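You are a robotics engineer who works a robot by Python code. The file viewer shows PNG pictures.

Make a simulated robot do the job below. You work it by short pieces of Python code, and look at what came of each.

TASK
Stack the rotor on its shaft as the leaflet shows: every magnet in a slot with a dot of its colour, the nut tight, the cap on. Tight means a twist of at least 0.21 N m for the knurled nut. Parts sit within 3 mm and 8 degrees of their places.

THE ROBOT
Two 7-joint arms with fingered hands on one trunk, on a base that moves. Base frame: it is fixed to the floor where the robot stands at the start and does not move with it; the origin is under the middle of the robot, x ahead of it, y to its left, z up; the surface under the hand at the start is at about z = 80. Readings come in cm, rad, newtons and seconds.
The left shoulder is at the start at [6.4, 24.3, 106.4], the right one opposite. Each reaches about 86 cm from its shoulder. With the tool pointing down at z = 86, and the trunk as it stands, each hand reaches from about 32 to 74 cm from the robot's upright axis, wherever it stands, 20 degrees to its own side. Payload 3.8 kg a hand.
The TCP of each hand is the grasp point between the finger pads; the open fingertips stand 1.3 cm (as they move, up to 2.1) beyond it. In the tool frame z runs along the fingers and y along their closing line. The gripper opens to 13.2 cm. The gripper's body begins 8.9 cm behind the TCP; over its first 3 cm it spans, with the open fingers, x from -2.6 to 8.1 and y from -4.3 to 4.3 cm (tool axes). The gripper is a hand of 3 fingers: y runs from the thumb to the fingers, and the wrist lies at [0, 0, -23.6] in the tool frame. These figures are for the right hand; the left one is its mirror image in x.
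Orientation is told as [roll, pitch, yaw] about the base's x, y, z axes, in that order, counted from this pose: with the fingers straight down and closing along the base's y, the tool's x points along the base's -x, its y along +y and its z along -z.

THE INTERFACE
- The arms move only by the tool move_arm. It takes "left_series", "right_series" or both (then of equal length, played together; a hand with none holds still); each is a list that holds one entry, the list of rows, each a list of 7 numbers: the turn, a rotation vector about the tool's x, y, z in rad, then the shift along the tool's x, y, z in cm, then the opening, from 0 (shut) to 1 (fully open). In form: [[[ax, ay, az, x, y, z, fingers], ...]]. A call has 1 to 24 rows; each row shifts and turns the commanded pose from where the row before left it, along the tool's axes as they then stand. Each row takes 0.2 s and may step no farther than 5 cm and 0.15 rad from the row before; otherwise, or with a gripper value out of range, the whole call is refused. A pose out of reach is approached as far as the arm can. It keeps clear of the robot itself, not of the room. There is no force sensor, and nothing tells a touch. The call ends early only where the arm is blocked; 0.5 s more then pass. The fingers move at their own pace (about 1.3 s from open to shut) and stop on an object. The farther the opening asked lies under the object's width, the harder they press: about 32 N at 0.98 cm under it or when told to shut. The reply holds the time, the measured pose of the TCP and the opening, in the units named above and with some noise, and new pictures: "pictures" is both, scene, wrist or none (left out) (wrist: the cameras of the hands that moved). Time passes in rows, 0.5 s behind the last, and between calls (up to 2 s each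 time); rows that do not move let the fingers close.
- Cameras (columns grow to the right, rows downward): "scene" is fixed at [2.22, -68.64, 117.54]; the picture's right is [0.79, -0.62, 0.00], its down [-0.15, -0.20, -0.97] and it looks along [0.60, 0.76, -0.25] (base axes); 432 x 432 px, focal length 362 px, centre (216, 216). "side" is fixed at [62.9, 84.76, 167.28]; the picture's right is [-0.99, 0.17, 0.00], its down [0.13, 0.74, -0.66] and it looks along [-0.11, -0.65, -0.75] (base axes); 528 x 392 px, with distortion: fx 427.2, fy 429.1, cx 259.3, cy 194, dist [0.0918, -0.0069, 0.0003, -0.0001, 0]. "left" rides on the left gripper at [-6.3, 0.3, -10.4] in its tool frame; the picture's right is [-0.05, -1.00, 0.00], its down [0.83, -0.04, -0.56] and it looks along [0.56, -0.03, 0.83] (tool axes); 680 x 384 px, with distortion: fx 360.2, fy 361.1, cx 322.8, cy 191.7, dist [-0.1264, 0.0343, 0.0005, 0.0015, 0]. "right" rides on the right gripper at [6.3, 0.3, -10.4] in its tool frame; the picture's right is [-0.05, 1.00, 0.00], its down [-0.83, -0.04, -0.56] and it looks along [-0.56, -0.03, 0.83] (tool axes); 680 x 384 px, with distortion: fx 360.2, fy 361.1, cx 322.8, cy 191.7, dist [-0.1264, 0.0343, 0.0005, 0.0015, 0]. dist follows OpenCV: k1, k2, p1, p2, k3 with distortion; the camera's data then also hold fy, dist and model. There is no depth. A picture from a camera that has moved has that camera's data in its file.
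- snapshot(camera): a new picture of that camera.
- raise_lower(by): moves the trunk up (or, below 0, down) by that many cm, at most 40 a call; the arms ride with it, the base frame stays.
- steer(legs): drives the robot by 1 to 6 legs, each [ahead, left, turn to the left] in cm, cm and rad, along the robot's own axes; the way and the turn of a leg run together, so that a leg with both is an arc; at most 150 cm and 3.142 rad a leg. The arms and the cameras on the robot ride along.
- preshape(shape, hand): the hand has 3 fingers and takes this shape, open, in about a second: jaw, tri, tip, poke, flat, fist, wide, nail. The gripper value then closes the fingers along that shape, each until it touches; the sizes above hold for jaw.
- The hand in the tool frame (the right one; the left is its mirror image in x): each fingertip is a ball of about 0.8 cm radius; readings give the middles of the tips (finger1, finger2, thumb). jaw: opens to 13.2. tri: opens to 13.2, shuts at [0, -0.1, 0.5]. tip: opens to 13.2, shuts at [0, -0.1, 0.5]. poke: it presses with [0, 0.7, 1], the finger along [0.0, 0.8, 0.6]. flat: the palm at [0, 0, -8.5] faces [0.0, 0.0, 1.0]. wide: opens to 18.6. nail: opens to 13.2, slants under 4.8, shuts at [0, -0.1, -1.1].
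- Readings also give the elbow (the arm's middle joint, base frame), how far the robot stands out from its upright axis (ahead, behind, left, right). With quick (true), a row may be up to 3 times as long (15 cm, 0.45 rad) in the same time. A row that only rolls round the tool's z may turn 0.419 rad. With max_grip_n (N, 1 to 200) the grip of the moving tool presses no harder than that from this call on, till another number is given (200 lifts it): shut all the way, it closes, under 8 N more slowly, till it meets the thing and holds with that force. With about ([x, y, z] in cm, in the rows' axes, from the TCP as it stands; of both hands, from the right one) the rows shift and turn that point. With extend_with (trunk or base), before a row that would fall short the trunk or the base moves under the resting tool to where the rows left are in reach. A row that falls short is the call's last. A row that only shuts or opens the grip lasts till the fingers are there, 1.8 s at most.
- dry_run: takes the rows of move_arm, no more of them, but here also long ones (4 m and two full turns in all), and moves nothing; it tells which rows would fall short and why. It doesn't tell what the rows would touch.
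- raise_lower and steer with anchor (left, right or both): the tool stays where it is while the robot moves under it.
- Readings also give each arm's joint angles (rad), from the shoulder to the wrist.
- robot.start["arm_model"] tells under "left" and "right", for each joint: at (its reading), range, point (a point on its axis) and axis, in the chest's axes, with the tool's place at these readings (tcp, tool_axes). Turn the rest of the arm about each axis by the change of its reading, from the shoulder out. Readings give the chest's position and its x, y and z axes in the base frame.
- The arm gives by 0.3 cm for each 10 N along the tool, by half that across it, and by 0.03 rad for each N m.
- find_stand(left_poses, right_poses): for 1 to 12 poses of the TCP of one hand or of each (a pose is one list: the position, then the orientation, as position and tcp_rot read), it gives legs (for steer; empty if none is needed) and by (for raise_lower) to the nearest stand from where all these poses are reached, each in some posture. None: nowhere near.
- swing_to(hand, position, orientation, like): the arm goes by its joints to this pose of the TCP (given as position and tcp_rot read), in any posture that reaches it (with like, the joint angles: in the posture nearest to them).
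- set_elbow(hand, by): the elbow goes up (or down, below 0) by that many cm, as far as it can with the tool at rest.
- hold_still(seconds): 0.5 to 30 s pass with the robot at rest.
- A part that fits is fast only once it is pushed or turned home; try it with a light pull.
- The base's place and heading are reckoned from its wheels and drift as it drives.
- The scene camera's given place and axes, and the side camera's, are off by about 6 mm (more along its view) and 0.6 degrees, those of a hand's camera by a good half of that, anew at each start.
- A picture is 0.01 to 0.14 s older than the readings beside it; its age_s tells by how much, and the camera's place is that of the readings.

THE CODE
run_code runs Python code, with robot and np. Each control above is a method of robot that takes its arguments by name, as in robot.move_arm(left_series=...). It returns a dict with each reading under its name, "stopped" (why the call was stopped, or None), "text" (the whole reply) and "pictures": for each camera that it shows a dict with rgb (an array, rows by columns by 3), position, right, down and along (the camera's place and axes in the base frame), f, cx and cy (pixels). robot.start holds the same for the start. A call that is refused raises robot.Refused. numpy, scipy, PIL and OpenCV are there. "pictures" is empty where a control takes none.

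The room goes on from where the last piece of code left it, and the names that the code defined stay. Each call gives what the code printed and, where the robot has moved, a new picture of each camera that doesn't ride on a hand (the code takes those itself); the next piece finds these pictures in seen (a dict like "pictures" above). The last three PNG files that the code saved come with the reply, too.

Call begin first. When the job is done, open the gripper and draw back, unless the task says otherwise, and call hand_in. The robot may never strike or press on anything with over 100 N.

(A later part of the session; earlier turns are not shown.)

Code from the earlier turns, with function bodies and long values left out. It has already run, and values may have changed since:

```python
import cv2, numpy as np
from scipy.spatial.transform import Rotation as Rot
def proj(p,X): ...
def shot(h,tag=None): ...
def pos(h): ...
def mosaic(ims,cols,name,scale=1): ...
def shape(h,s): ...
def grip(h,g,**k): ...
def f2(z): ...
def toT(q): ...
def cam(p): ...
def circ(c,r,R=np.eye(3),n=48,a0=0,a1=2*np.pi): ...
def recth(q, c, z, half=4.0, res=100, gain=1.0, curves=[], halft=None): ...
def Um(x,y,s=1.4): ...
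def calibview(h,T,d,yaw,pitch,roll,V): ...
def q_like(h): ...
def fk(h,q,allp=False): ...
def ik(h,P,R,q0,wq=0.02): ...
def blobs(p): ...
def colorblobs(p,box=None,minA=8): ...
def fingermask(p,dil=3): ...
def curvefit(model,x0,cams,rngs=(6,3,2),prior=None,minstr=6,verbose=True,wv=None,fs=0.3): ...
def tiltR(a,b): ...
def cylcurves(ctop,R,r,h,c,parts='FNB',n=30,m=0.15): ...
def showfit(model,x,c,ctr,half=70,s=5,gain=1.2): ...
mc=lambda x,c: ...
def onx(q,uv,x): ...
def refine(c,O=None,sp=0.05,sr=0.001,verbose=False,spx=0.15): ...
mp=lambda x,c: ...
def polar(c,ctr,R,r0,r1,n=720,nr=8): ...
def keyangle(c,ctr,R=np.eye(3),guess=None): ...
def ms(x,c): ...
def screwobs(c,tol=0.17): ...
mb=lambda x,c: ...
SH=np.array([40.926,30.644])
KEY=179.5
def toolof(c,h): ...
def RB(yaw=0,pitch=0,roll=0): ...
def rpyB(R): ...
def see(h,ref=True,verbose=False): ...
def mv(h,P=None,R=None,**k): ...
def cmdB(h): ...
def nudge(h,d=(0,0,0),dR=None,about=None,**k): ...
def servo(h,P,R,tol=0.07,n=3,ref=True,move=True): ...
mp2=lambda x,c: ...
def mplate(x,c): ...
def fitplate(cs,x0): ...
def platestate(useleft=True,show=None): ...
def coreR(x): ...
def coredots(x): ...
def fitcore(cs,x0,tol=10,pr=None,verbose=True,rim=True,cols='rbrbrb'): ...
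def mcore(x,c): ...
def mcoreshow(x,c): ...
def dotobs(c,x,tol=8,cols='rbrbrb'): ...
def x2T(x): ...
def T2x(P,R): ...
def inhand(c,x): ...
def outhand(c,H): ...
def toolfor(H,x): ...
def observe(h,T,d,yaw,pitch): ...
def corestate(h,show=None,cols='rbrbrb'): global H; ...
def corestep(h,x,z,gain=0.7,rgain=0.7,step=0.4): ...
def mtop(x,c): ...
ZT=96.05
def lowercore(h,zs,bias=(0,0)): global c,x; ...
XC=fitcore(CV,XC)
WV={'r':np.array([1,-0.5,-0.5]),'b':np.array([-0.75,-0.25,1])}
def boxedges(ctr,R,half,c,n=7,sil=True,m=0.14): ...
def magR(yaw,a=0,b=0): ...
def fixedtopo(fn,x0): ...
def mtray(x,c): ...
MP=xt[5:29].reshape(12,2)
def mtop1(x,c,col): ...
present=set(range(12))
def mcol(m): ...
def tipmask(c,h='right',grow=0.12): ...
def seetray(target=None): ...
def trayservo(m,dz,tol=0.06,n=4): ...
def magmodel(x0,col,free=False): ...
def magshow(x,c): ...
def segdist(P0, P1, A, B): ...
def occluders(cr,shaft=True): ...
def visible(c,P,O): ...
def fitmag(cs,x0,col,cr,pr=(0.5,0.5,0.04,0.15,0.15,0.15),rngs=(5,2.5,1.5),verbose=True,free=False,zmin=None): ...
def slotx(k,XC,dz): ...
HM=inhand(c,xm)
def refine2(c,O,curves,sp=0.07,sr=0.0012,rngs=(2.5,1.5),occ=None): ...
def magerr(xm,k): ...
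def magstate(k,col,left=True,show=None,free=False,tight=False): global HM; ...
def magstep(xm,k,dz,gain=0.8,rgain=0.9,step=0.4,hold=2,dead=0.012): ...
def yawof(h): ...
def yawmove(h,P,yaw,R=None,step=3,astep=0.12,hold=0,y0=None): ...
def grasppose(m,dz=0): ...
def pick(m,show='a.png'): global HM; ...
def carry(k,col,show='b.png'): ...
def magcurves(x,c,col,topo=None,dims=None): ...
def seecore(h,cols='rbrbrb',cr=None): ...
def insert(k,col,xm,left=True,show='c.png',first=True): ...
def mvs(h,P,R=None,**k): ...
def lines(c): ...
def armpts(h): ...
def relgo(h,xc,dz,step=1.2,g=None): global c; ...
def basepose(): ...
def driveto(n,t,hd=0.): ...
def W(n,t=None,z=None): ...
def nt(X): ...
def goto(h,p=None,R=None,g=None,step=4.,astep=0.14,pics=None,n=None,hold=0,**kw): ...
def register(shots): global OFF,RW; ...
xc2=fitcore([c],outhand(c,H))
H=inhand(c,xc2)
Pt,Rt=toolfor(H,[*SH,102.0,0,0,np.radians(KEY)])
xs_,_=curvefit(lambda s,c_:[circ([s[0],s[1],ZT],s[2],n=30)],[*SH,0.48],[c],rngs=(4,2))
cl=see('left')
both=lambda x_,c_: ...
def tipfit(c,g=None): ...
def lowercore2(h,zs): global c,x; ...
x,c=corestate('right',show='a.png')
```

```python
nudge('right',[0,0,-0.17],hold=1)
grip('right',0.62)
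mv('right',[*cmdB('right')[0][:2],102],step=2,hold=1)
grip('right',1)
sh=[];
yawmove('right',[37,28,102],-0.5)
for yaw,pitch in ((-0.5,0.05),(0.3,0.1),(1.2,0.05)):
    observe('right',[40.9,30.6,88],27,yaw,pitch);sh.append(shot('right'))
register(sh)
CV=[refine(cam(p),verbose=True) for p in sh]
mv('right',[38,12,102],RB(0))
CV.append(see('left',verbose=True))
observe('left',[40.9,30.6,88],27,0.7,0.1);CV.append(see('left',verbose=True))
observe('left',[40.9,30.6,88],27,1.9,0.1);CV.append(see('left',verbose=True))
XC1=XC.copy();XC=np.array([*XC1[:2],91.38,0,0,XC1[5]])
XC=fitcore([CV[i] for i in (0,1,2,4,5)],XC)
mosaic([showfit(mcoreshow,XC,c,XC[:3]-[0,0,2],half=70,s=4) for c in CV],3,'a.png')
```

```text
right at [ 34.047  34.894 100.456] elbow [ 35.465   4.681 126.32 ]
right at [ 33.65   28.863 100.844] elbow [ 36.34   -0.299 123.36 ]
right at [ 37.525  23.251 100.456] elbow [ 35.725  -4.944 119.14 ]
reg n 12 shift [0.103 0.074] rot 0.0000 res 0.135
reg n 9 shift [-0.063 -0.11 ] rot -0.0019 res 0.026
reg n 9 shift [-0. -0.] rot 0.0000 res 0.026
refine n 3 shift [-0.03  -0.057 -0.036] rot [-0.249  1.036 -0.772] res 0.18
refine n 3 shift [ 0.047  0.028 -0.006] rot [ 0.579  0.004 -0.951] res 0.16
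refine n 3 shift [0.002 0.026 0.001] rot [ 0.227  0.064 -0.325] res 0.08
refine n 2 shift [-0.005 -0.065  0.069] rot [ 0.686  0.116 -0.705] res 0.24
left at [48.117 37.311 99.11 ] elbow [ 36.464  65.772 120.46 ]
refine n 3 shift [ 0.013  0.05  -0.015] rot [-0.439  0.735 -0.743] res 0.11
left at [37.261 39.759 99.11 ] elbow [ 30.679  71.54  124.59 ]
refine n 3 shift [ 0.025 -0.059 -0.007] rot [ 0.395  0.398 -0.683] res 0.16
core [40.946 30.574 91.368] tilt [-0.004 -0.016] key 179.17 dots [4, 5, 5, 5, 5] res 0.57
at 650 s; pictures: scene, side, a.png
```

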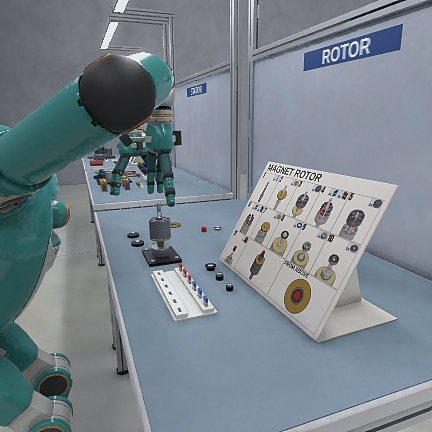

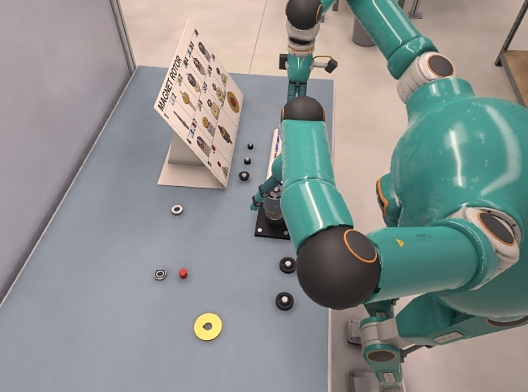

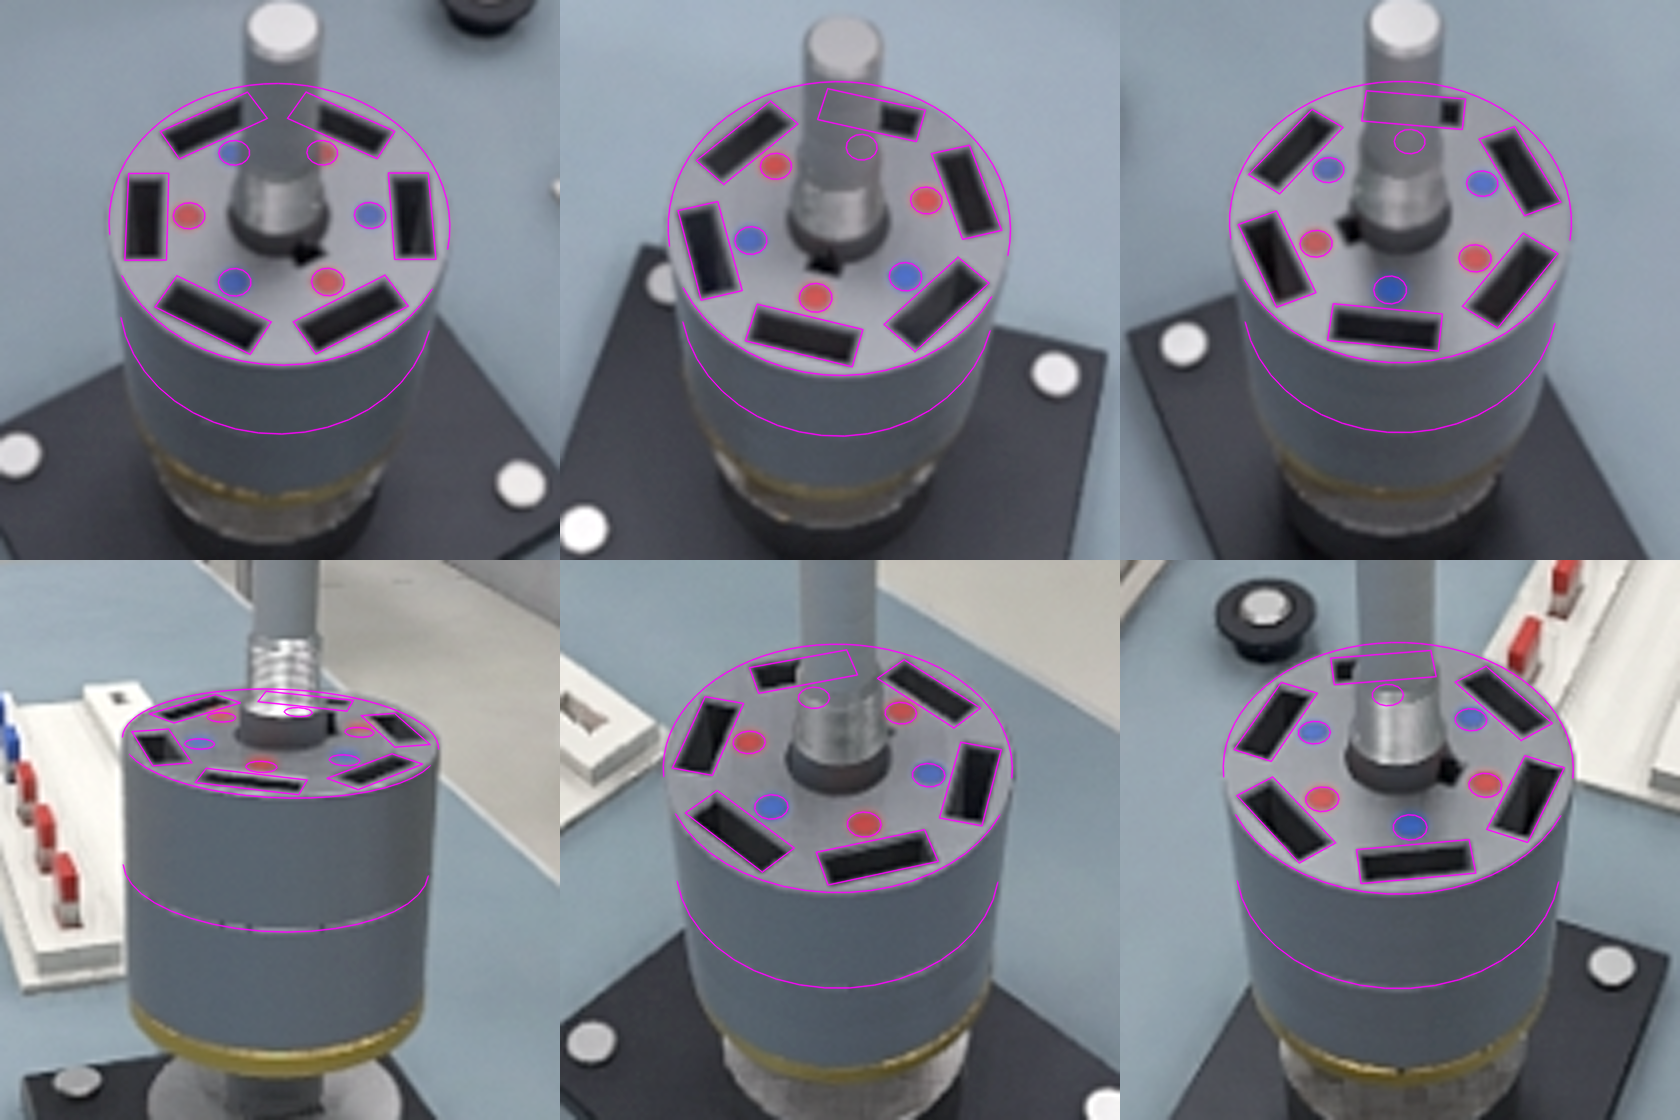

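```python
XC[3:5]=0
mv('left',[44,46,100],RB(1.3,0.3))
observe('left',[40.9,30.6,91],26,1.05,0.6)
shape('right','tip')
pick(6)
xm,c=carry(4,'r')
```

```text
left at [46.993 42.135 95.658] elbow [ 32.865  75.422 114.52 ]
tray err [-0.026  0.055 -0.015] sh [ 0.08  -0.    -0.054] it 1
tray err [-0.053 -0.045 -0.01 ] sh [ 0.098  0.016 -0.106] it 1
picked 6 w 0.73 [[1.22, 1.32, 0.54], [-1.21, 0.47, 0.45], [-0.02, -1.26, 0.43]] rel [0.609 0.06  1.234] ang [-0.2 -0.4] 2.0 ne 52
at top err [-0.14  -0.036] q [2.271, 0.763, -1.225, 1.737, 1.911, -1.7, -0.611]
nf [(2, 5), (2, 0)] ne [58, 30] rad -0.091 tan 0.030 dz 1.41 ang [-2.8 -0.2 -1.3] | rel [0.679 0.114 1.143] dcmd 0.10
at 674 s; pictures: scene, side, a.png, b.png
```

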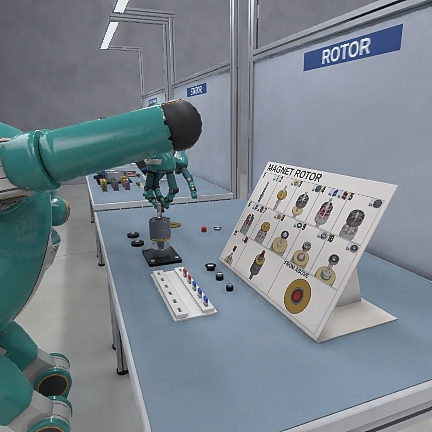

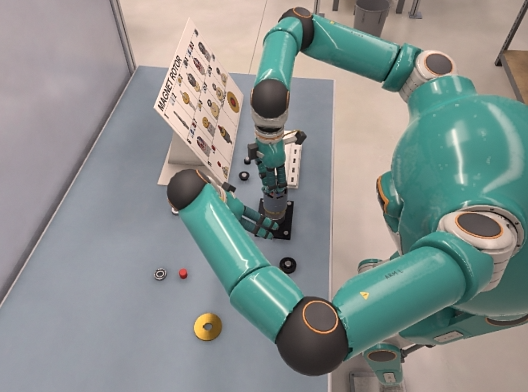

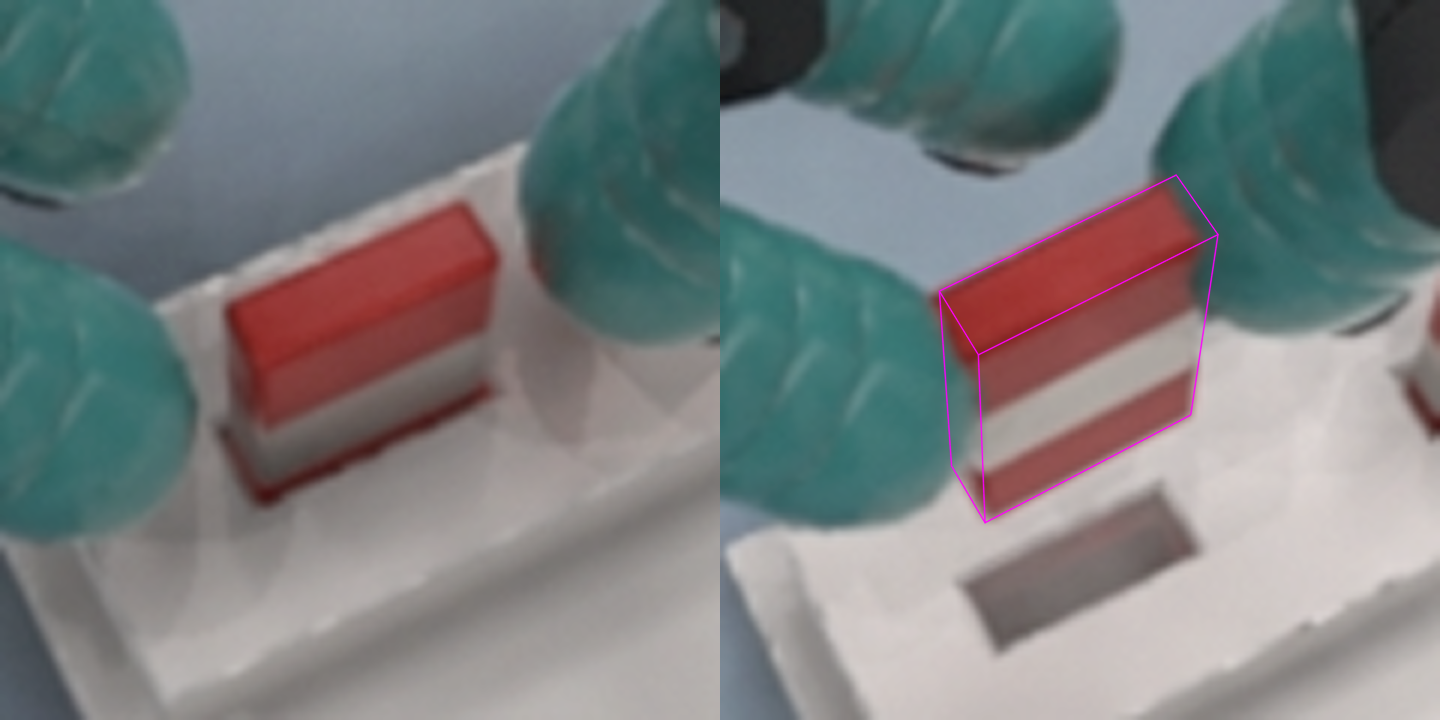

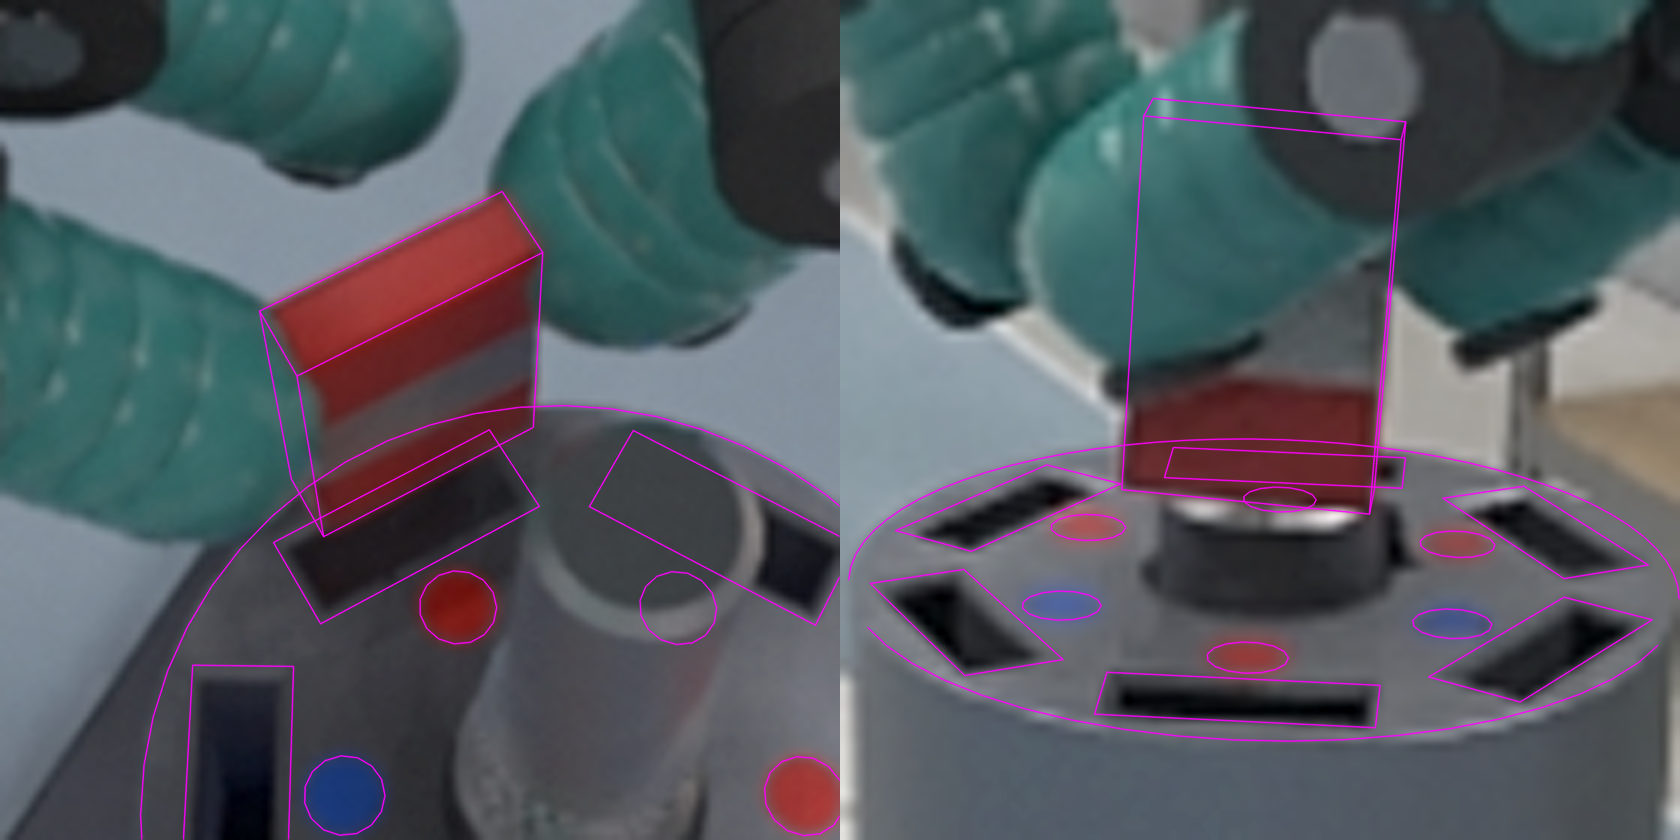

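```python
if insert(4,'r',xm):
    pick(7)
    xm,c=carry(2,'r')
```

```text
nf [(2, 5), (2, 0)] ne [56, 28] rad -0.024 tan 0.018 dz 0.90 ang [-1.3 -0.  -0.8] | rel [0.683 0.114 1.139] dcmd 0.11
nf [(2, 5), (2, 0)] ne [50, 23] rad -0.044 tan 0.023 dz 0.51 ang [-1.2 -0.  -0.7] | rel [0.69  0.119 1.126] dcmd 0.11
nf [(2, 5), (2, 0)] ne [37, 10] rad -0.044 tan 0.030 dz 0.20 ang [-1.1 -0.  -0.6] | rel [0.69  0.116 1.125] dcmd 0.12
nf [(2, 5)] ne [38] rad -0.002 tan 0.051 dz -0.23 ang [-0.9 -1.  -0.4] | rel [0.684 0.136 1.127] dcmd 0.14
nf [(2, 5)] ne [34] rad 0.005 tan 0.042 dz -0.52 ang [-0.9 -1.1 -0.2] | rel [0.68  0.128 1.127] dcmd 0.11
nf [(1, 5)] ne [25] rad 0.015 tan 0.029 dz -0.95 ang [-1.  -1.  -0.2] | rel [0.68  0.127 1.127] dcmd 0.11
tray err [ 0.076 -0.044 -0.036] sh [ 0.177 -0.043  0.01 ] it 1
tray err [0.041 0.045 0.013] sh [ 0.04  -0.043 -0.073] it 2
picked 7 w 0.71 [[1.18, 1.49, 0.53], [-1.24, 0.58, 0.43], [0.0, -1.32, 0.4]] rel [0.58  0.17  1.211] ang [-0.5  0.1] 0.9 ne 60
at top err [-0.053  0.003] q [2.3, 0.927, -1.304, 1.874, 1.967, -1.635, 1.429]
nf [(0, 5), (2, 0)] ne [59, 67] rad -0.093 tan 0.154 dz 1.52 ang [ 1.1 -0.1 -0.3] | rel [0.711 0.188 0.979] dcmd 0.17
at 703 s; pictures: scene, side, c.png, a.png, b.png
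```

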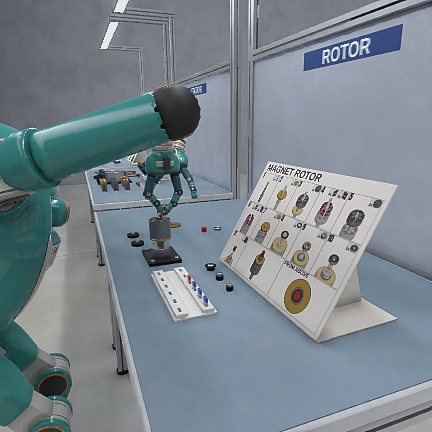

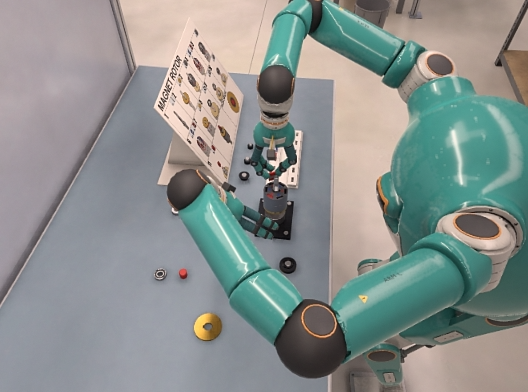

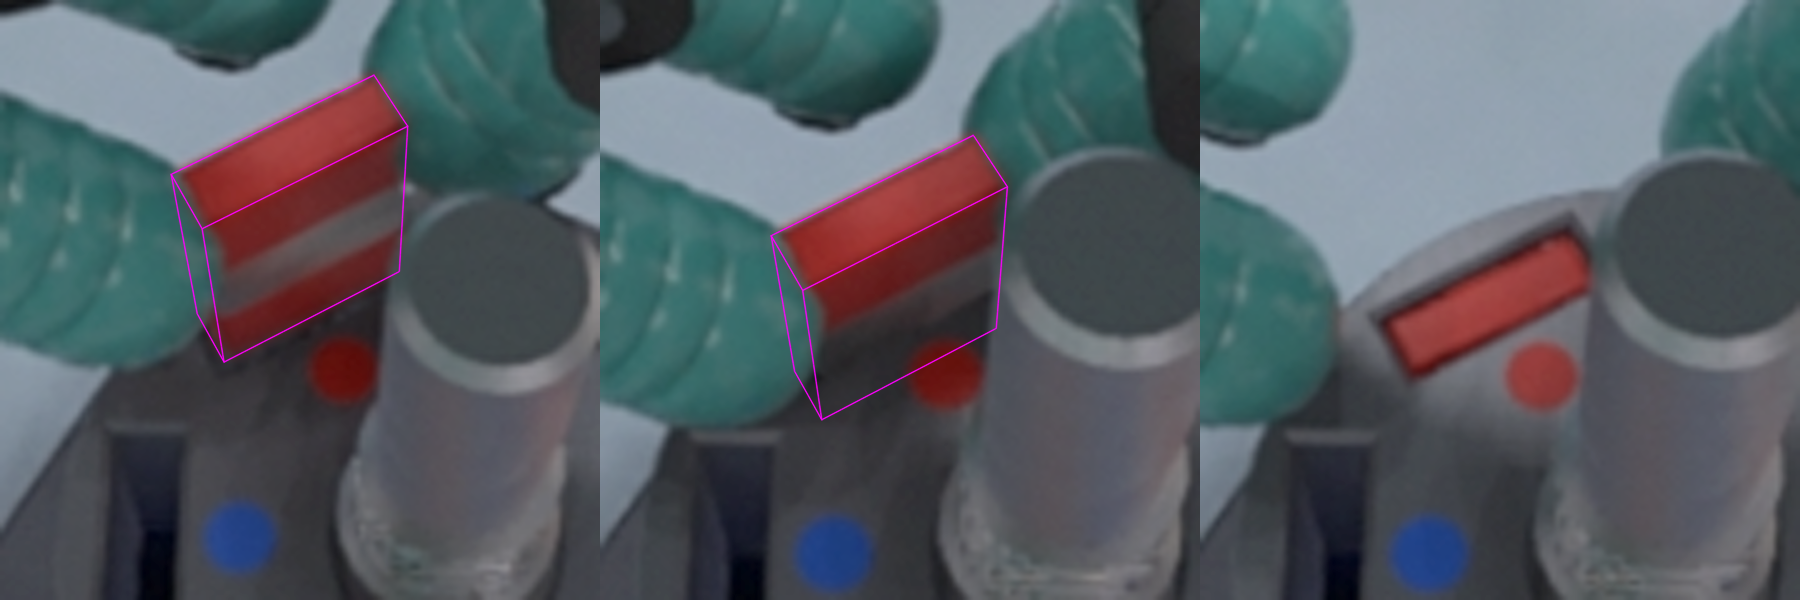

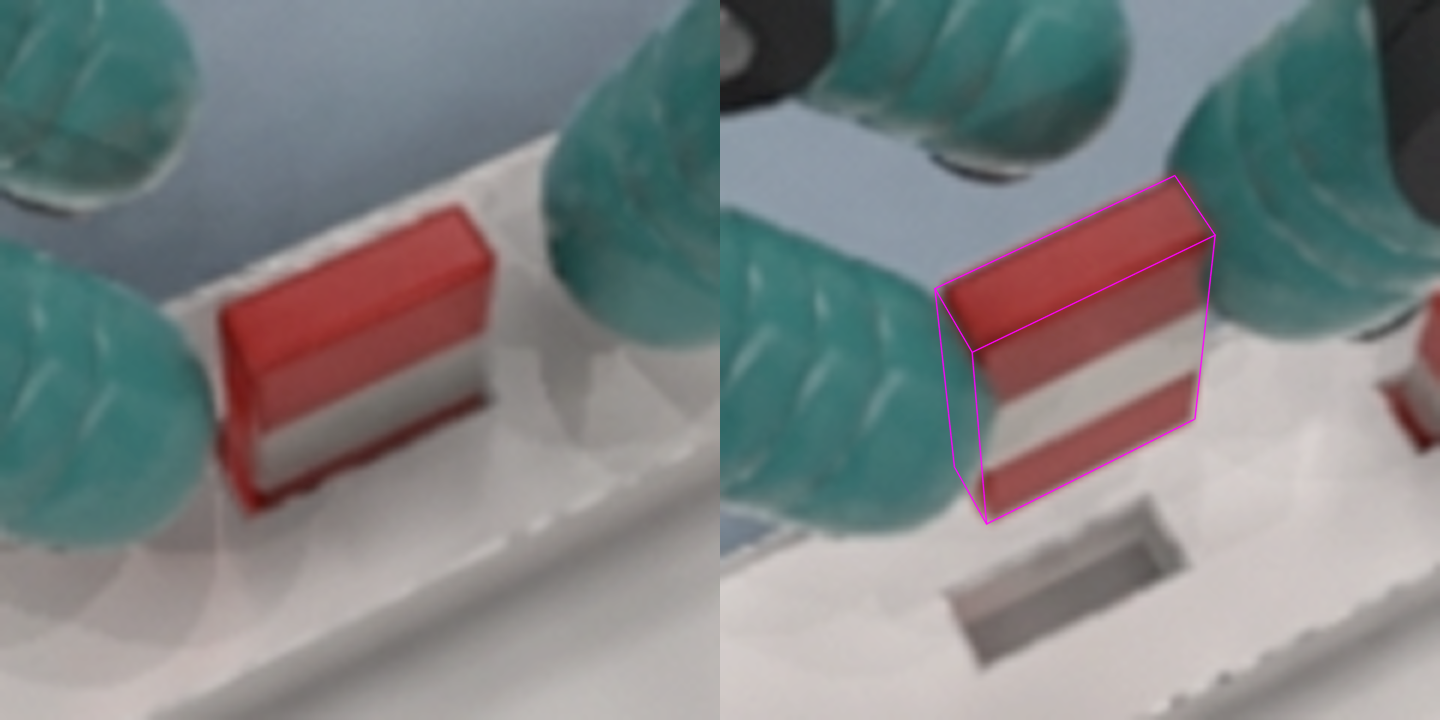

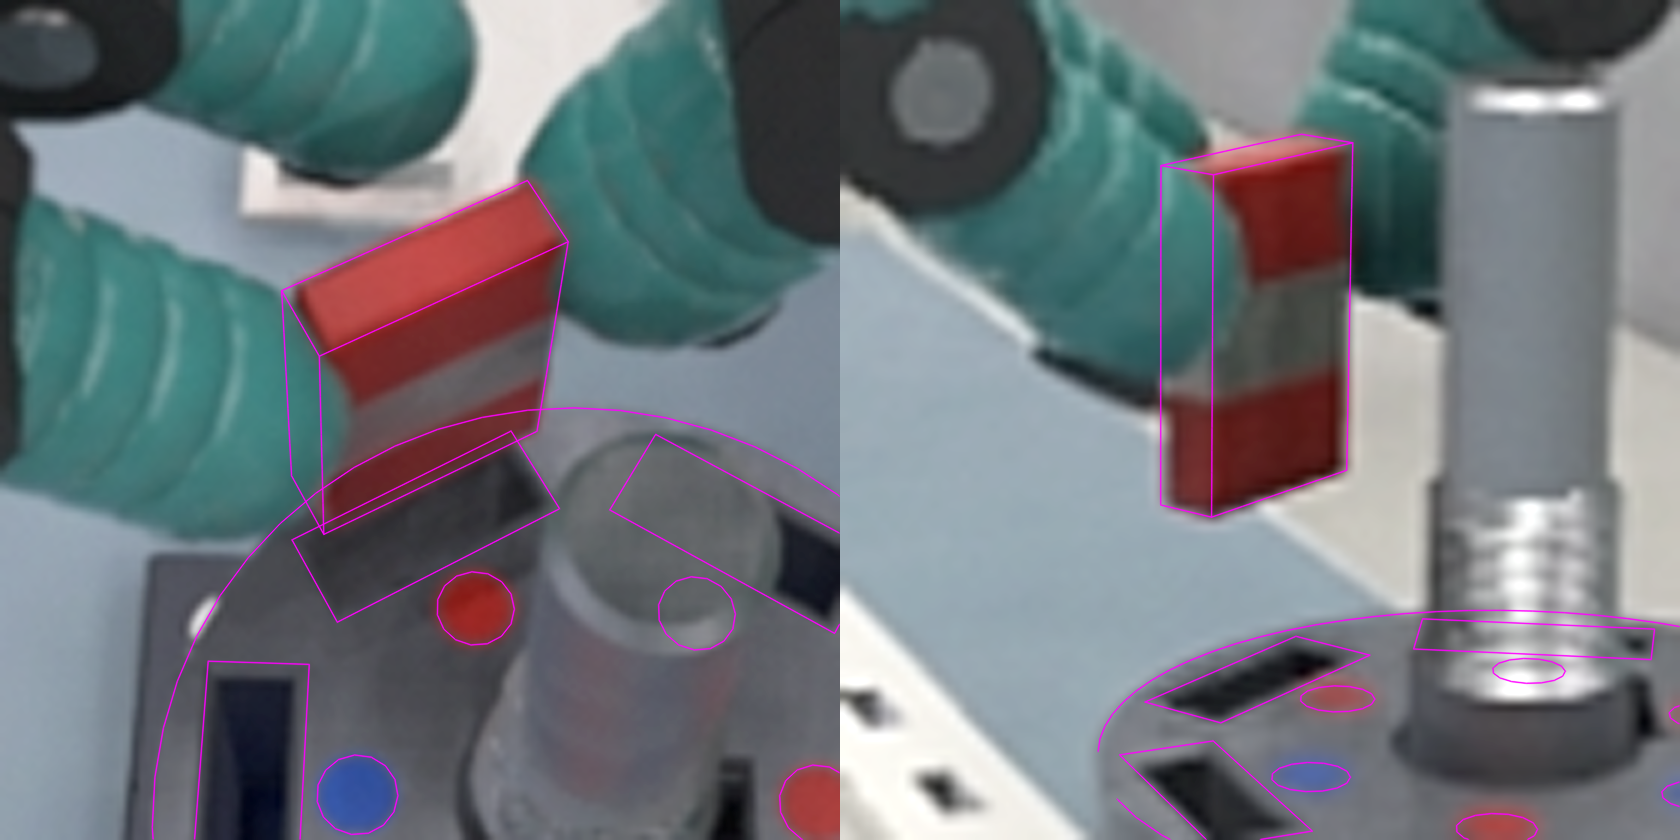

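```python
def insert(k,col,xm,left=True,show='c.png',first=True):
    if first:
        magstep(xm,k,0.9,gain=0.6,rgain=0.7,dead=0.017);xm,c=magstate(k,col,left)
        magstep(xm,k,0.5,gain=0.5,rgain=0.5,dead=0.025);xm,c=magstate(k,col,left)
    for i in range(7):
        e,er,_=magerr(xm,k)
        magstep(xm,k,0.2 if i==0 else float(np.clip(e[2],0.15,0.3)),gain=0.45,rgain=0.5,dead=0.04);xm,c=magstate(k,col,left)
        e,er,_=magerr(xm,k)
        if np.abs(e[:2]).max()<0.05 and np.abs(er).max()<0.045 and e[2]<0.4: break
    else: raise RuntimeError('no alignment')
    c_al=c;xm_al=xm
    rel0=HM[0].copy();R0_=HM[1].copy()
    for dz,g in ((-0.2,0.3),(-0.55,0.3),(-0.87,0.3)):
        magstep(xm,k,dz,gain=g,rgain=0,step=0.15,hold=1);xm,c=magstate(k,col,left=False)
        dr=np.linalg.norm(Rot.from_matrix(HM[1]@R0_.T).as_rotvec())
        if np.linalg.norm(HM[0]-rel0)>0.11 or dr>0.07 or magerr(xm,k)[0][2]>dz+0.2:
            magstate(k,col,left=False,show=show);print('SLIP?',HM[0]-rel0,dr);return False
    c_in=c
    grip('right',0.17);c1_=see('right')
    nudge('right',[0,0,3],step=1);nudge('right',[0,0,5],step=2.5,hold=1)
    ctr=slotx(k,XC,-1.2)[:3]
    mosaic([showfit(magshow,xm_al,c_al,ctr,half=60,s=5),showfit(magshow,xm,c_in,ctr,half=60,s=5),showfit(lambda x,c:[],None,c1_,ctr,half=60,s=5)],3,show)
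    return True
if insert(2,'r',xm):
    pick(8)
    xm,c=carry(0,'r')
```

```text
nf [(0, 5), (2, 0)] ne [59, 66] rad -0.033 tan 0.029 dz 0.96 ang [ 0.6  0.  -0.3] | rel [0.706 0.189 0.989] dcmd 0.10
nf [(0, 5), (2, 0)] ne [58, 67] rad -0.054 tan 0.017 dz 0.49 ang [ 0.2 -0.1 -0.6] | rel [0.725 0.188 0.946] dcmd 0.15
nf [(0, 5), (2, 0)] ne [43, 49] rad -0.060 tan 0.036 dz 0.23 ang [0.1 0.4 0.1] | rel [0.724 0.194 0.968] dcmd 0.09
nf [(0, 5), (2, 0)] ne [42, 48] rad -0.060 tan 0.025 dz 0.23 ang [0.2 0.6 0.2] | rel [0.712 0.189 0.985] dcmd 0.08
nf [(0, 5), (2, 0)] ne [43, 48] rad 0.002 tan -0.049 dz 0.23 ang [0.2 0.4 0.1] | rel [0.713 0.189 0.98 ] dcmd 0.09
nf [(0, 5)] ne [42] rad 0.018 tan 0.007 dz -0.19 ang [-0.7  2.7 -0.8] | rel [0.738 0.16  0.98 ] dcmd 0.08
nf [(0, 5)] ne [42] rad -0.003 tan 0.058 dz -0.56 ang [-0.2  3.3 -0.8] | rel [0.759 0.19  0.981] dcmd 0.09
nf [(0, 5)] ne [32] rad -0.012 tan 0.053 dz -0.87 ang [-0.   3.3 -0.7] | rel [0.761 0.193 0.981] dcmd 0.09
tray err [-0.018 -0.001  0.075] sh [ 0.042 -0.054 -0.238] it 2
tray err [-0.017  0.002  0.069] sh [-0.    -0.051 -0.119] it 1
picked 8 w 0.74 [[1.18, 1.46, 0.5], [-1.16, 0.56, 0.55], [0.01, -1.28, 0.38]] rel [0.605 0.071 1.153] ang [0.9 0. ] 1.5 ne 56
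at top err [-0.016 -0.041] q [2.196, 0.796, -1.079, 1.929, 1.915, -1.773, -2.552]
nf [(2, 5), (2, 0)] ne [63, 48] rad -0.067 tan 0.044 dz 1.48 ang [-0.4  0.2 -0.7] | rel [0.702 0.088 0.97 ] dcmd 0.15
at 738 s; pictures: scene, side, c.png, a.png, b.png
```

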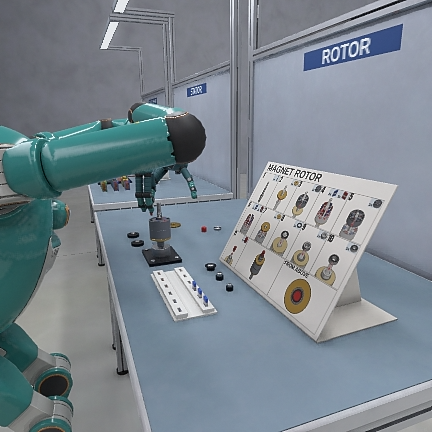

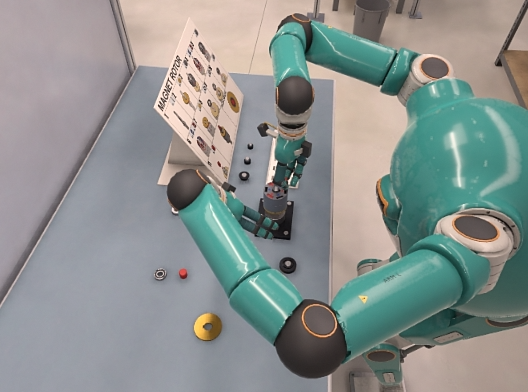

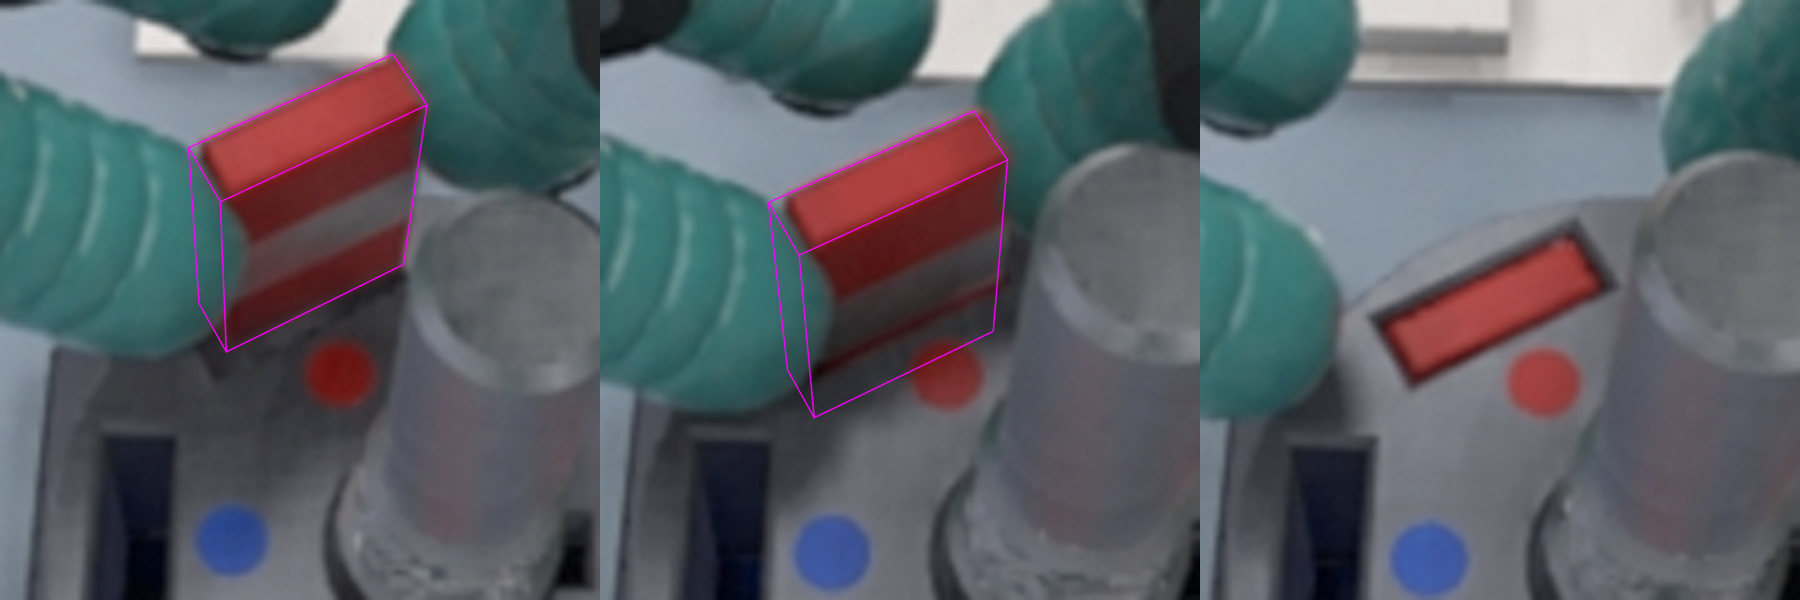

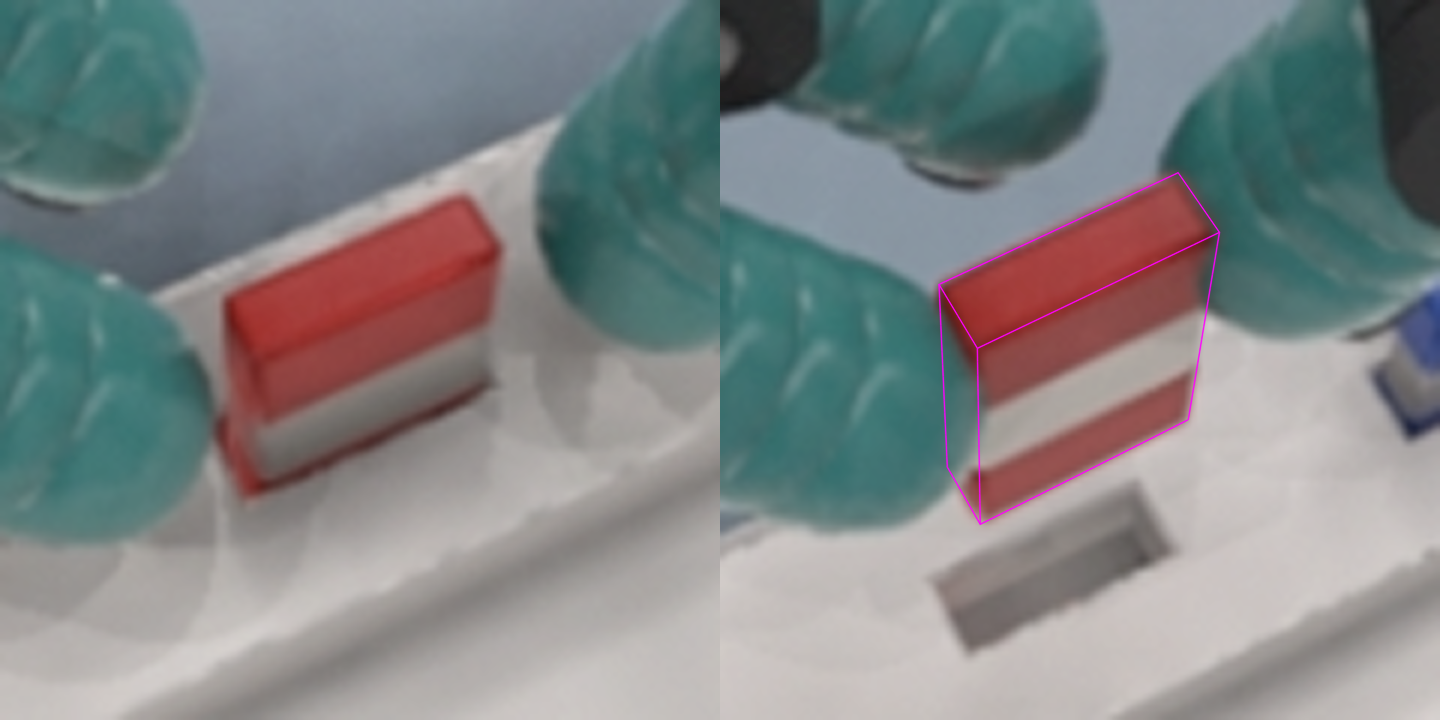

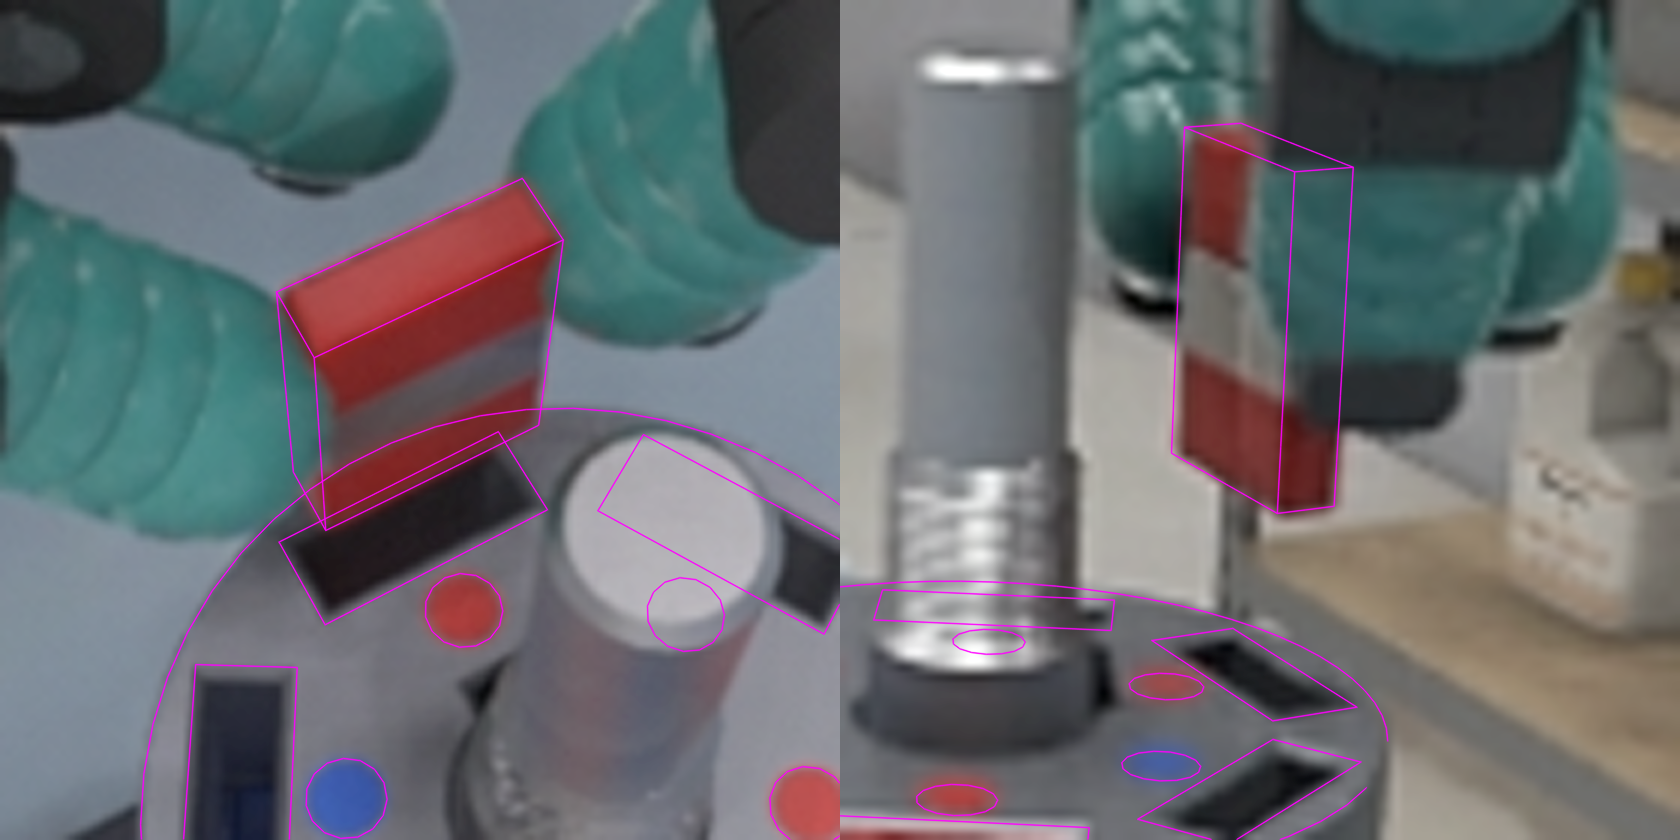

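```python
def seetray(target=None):
    c=see('right');c['_fm']=fingermask(c,2);fm2=fingermask(c,12)
    ms_=[]
    for m in present:
        X=np.r_[MP[m],82.6];u=proj(c,X)
        if 25<u[0]<655 and 25<u[1]<360 and (m==target or not fm2[int(u[1]),int(u[0])]) and c['rgb'][int(u[1]),int(u[0])].astype(float)@WV[mcol(m)]>20:
            ms_+=mtop1(MP[m],c,mcol(m))
    if not ms_: raise RuntimeError('no magnets seen')
    ws=[(P,w) for P,w,_ in ms_]
    model=lambda x,c_:[(P+x,w,0) for P,w in ws]
    sh,_=curvefit(model,np.zeros(3),[c],rngs=(4,2),prior=lambda x:np.r_[x[:2]/0.06*0.4,np.full(30,x[2]/0.12)],verbose=False)
    c['position']=c['position']-sh;c['P']=c['P']-sh;c['sh']=sh
    return c
if insert(0,'r',xm):
    pick(9)
    xm,c=carry(3,'b')
```

```text
nf [(2, 5), (2, 0)] ne [64, 47] rad -0.058 tan 0.047 dz 0.94 ang [-0.1  0.1 -0.6] | rel [0.71  0.093 0.959] dcmd 0.12
nf [(2, 5), (2, 0)] ne [60, 45] rad -0.079 tan 0.042 dz 0.53 ang [-0.4  0.2 -1. ] | rel [0.713 0.092 0.953] dcmd 0.10
nf [(2, 5), (2, 0)] ne [45, 29] rad 0.020 tan 0.026 dz 0.20 ang [ 0.1  0.2 -0.8] | rel [0.715 0.1   0.953] dcmd 0.10
nf [(2, 5)] ne [42] rad 0.006 tan 0.023 dz -0.17 ang [-0.3  0.3 -0.8] | rel [0.715 0.094 0.954] dcmd 0.07
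nf [(2, 5)] ne [31] rad 0.009 tan 0.019 dz -0.62 ang [-0.2  0.2 -0.6] | rel [0.713 0.095 0.955] dcmd 0.14
nf [(2, 5)] ne [31] rad 0.012 tan 0.030 dz -0.79 ang [-0.1  0.5 -0.5] | rel [0.718 0.096 0.955] dcmd 0.06
tray err [-0.074  0.023  0.081] sh [-0.007  0.049 -0.002] it 2
tray err [-0.004  0.007 -0.028] sh [-0.031  0.065 -0.002] it 1
picked 9 w 0.66 [[1.25, 1.38, 0.54], [-1.25, 0.56, 0.42], [0.03, -1.25, 0.39]] rel [0.579 0.072 1.254] ang [0.4 0.7] 2.6 ne 55
at top err [0.031 0.054] q [2.388, 0.869, -1.398, 1.772, 1.998, -1.59, 0.353]
nf [(2, 5), (2, 0)] ne [56, 40] rad -0.028 tan -0.017 dz 1.31 ang [-4.8  1.4 -2. ] | rel [0.601 0.161 1.287] dcmd 0.06
at 770 s; pictures: scene, side, c.png, a.png, b.png
```

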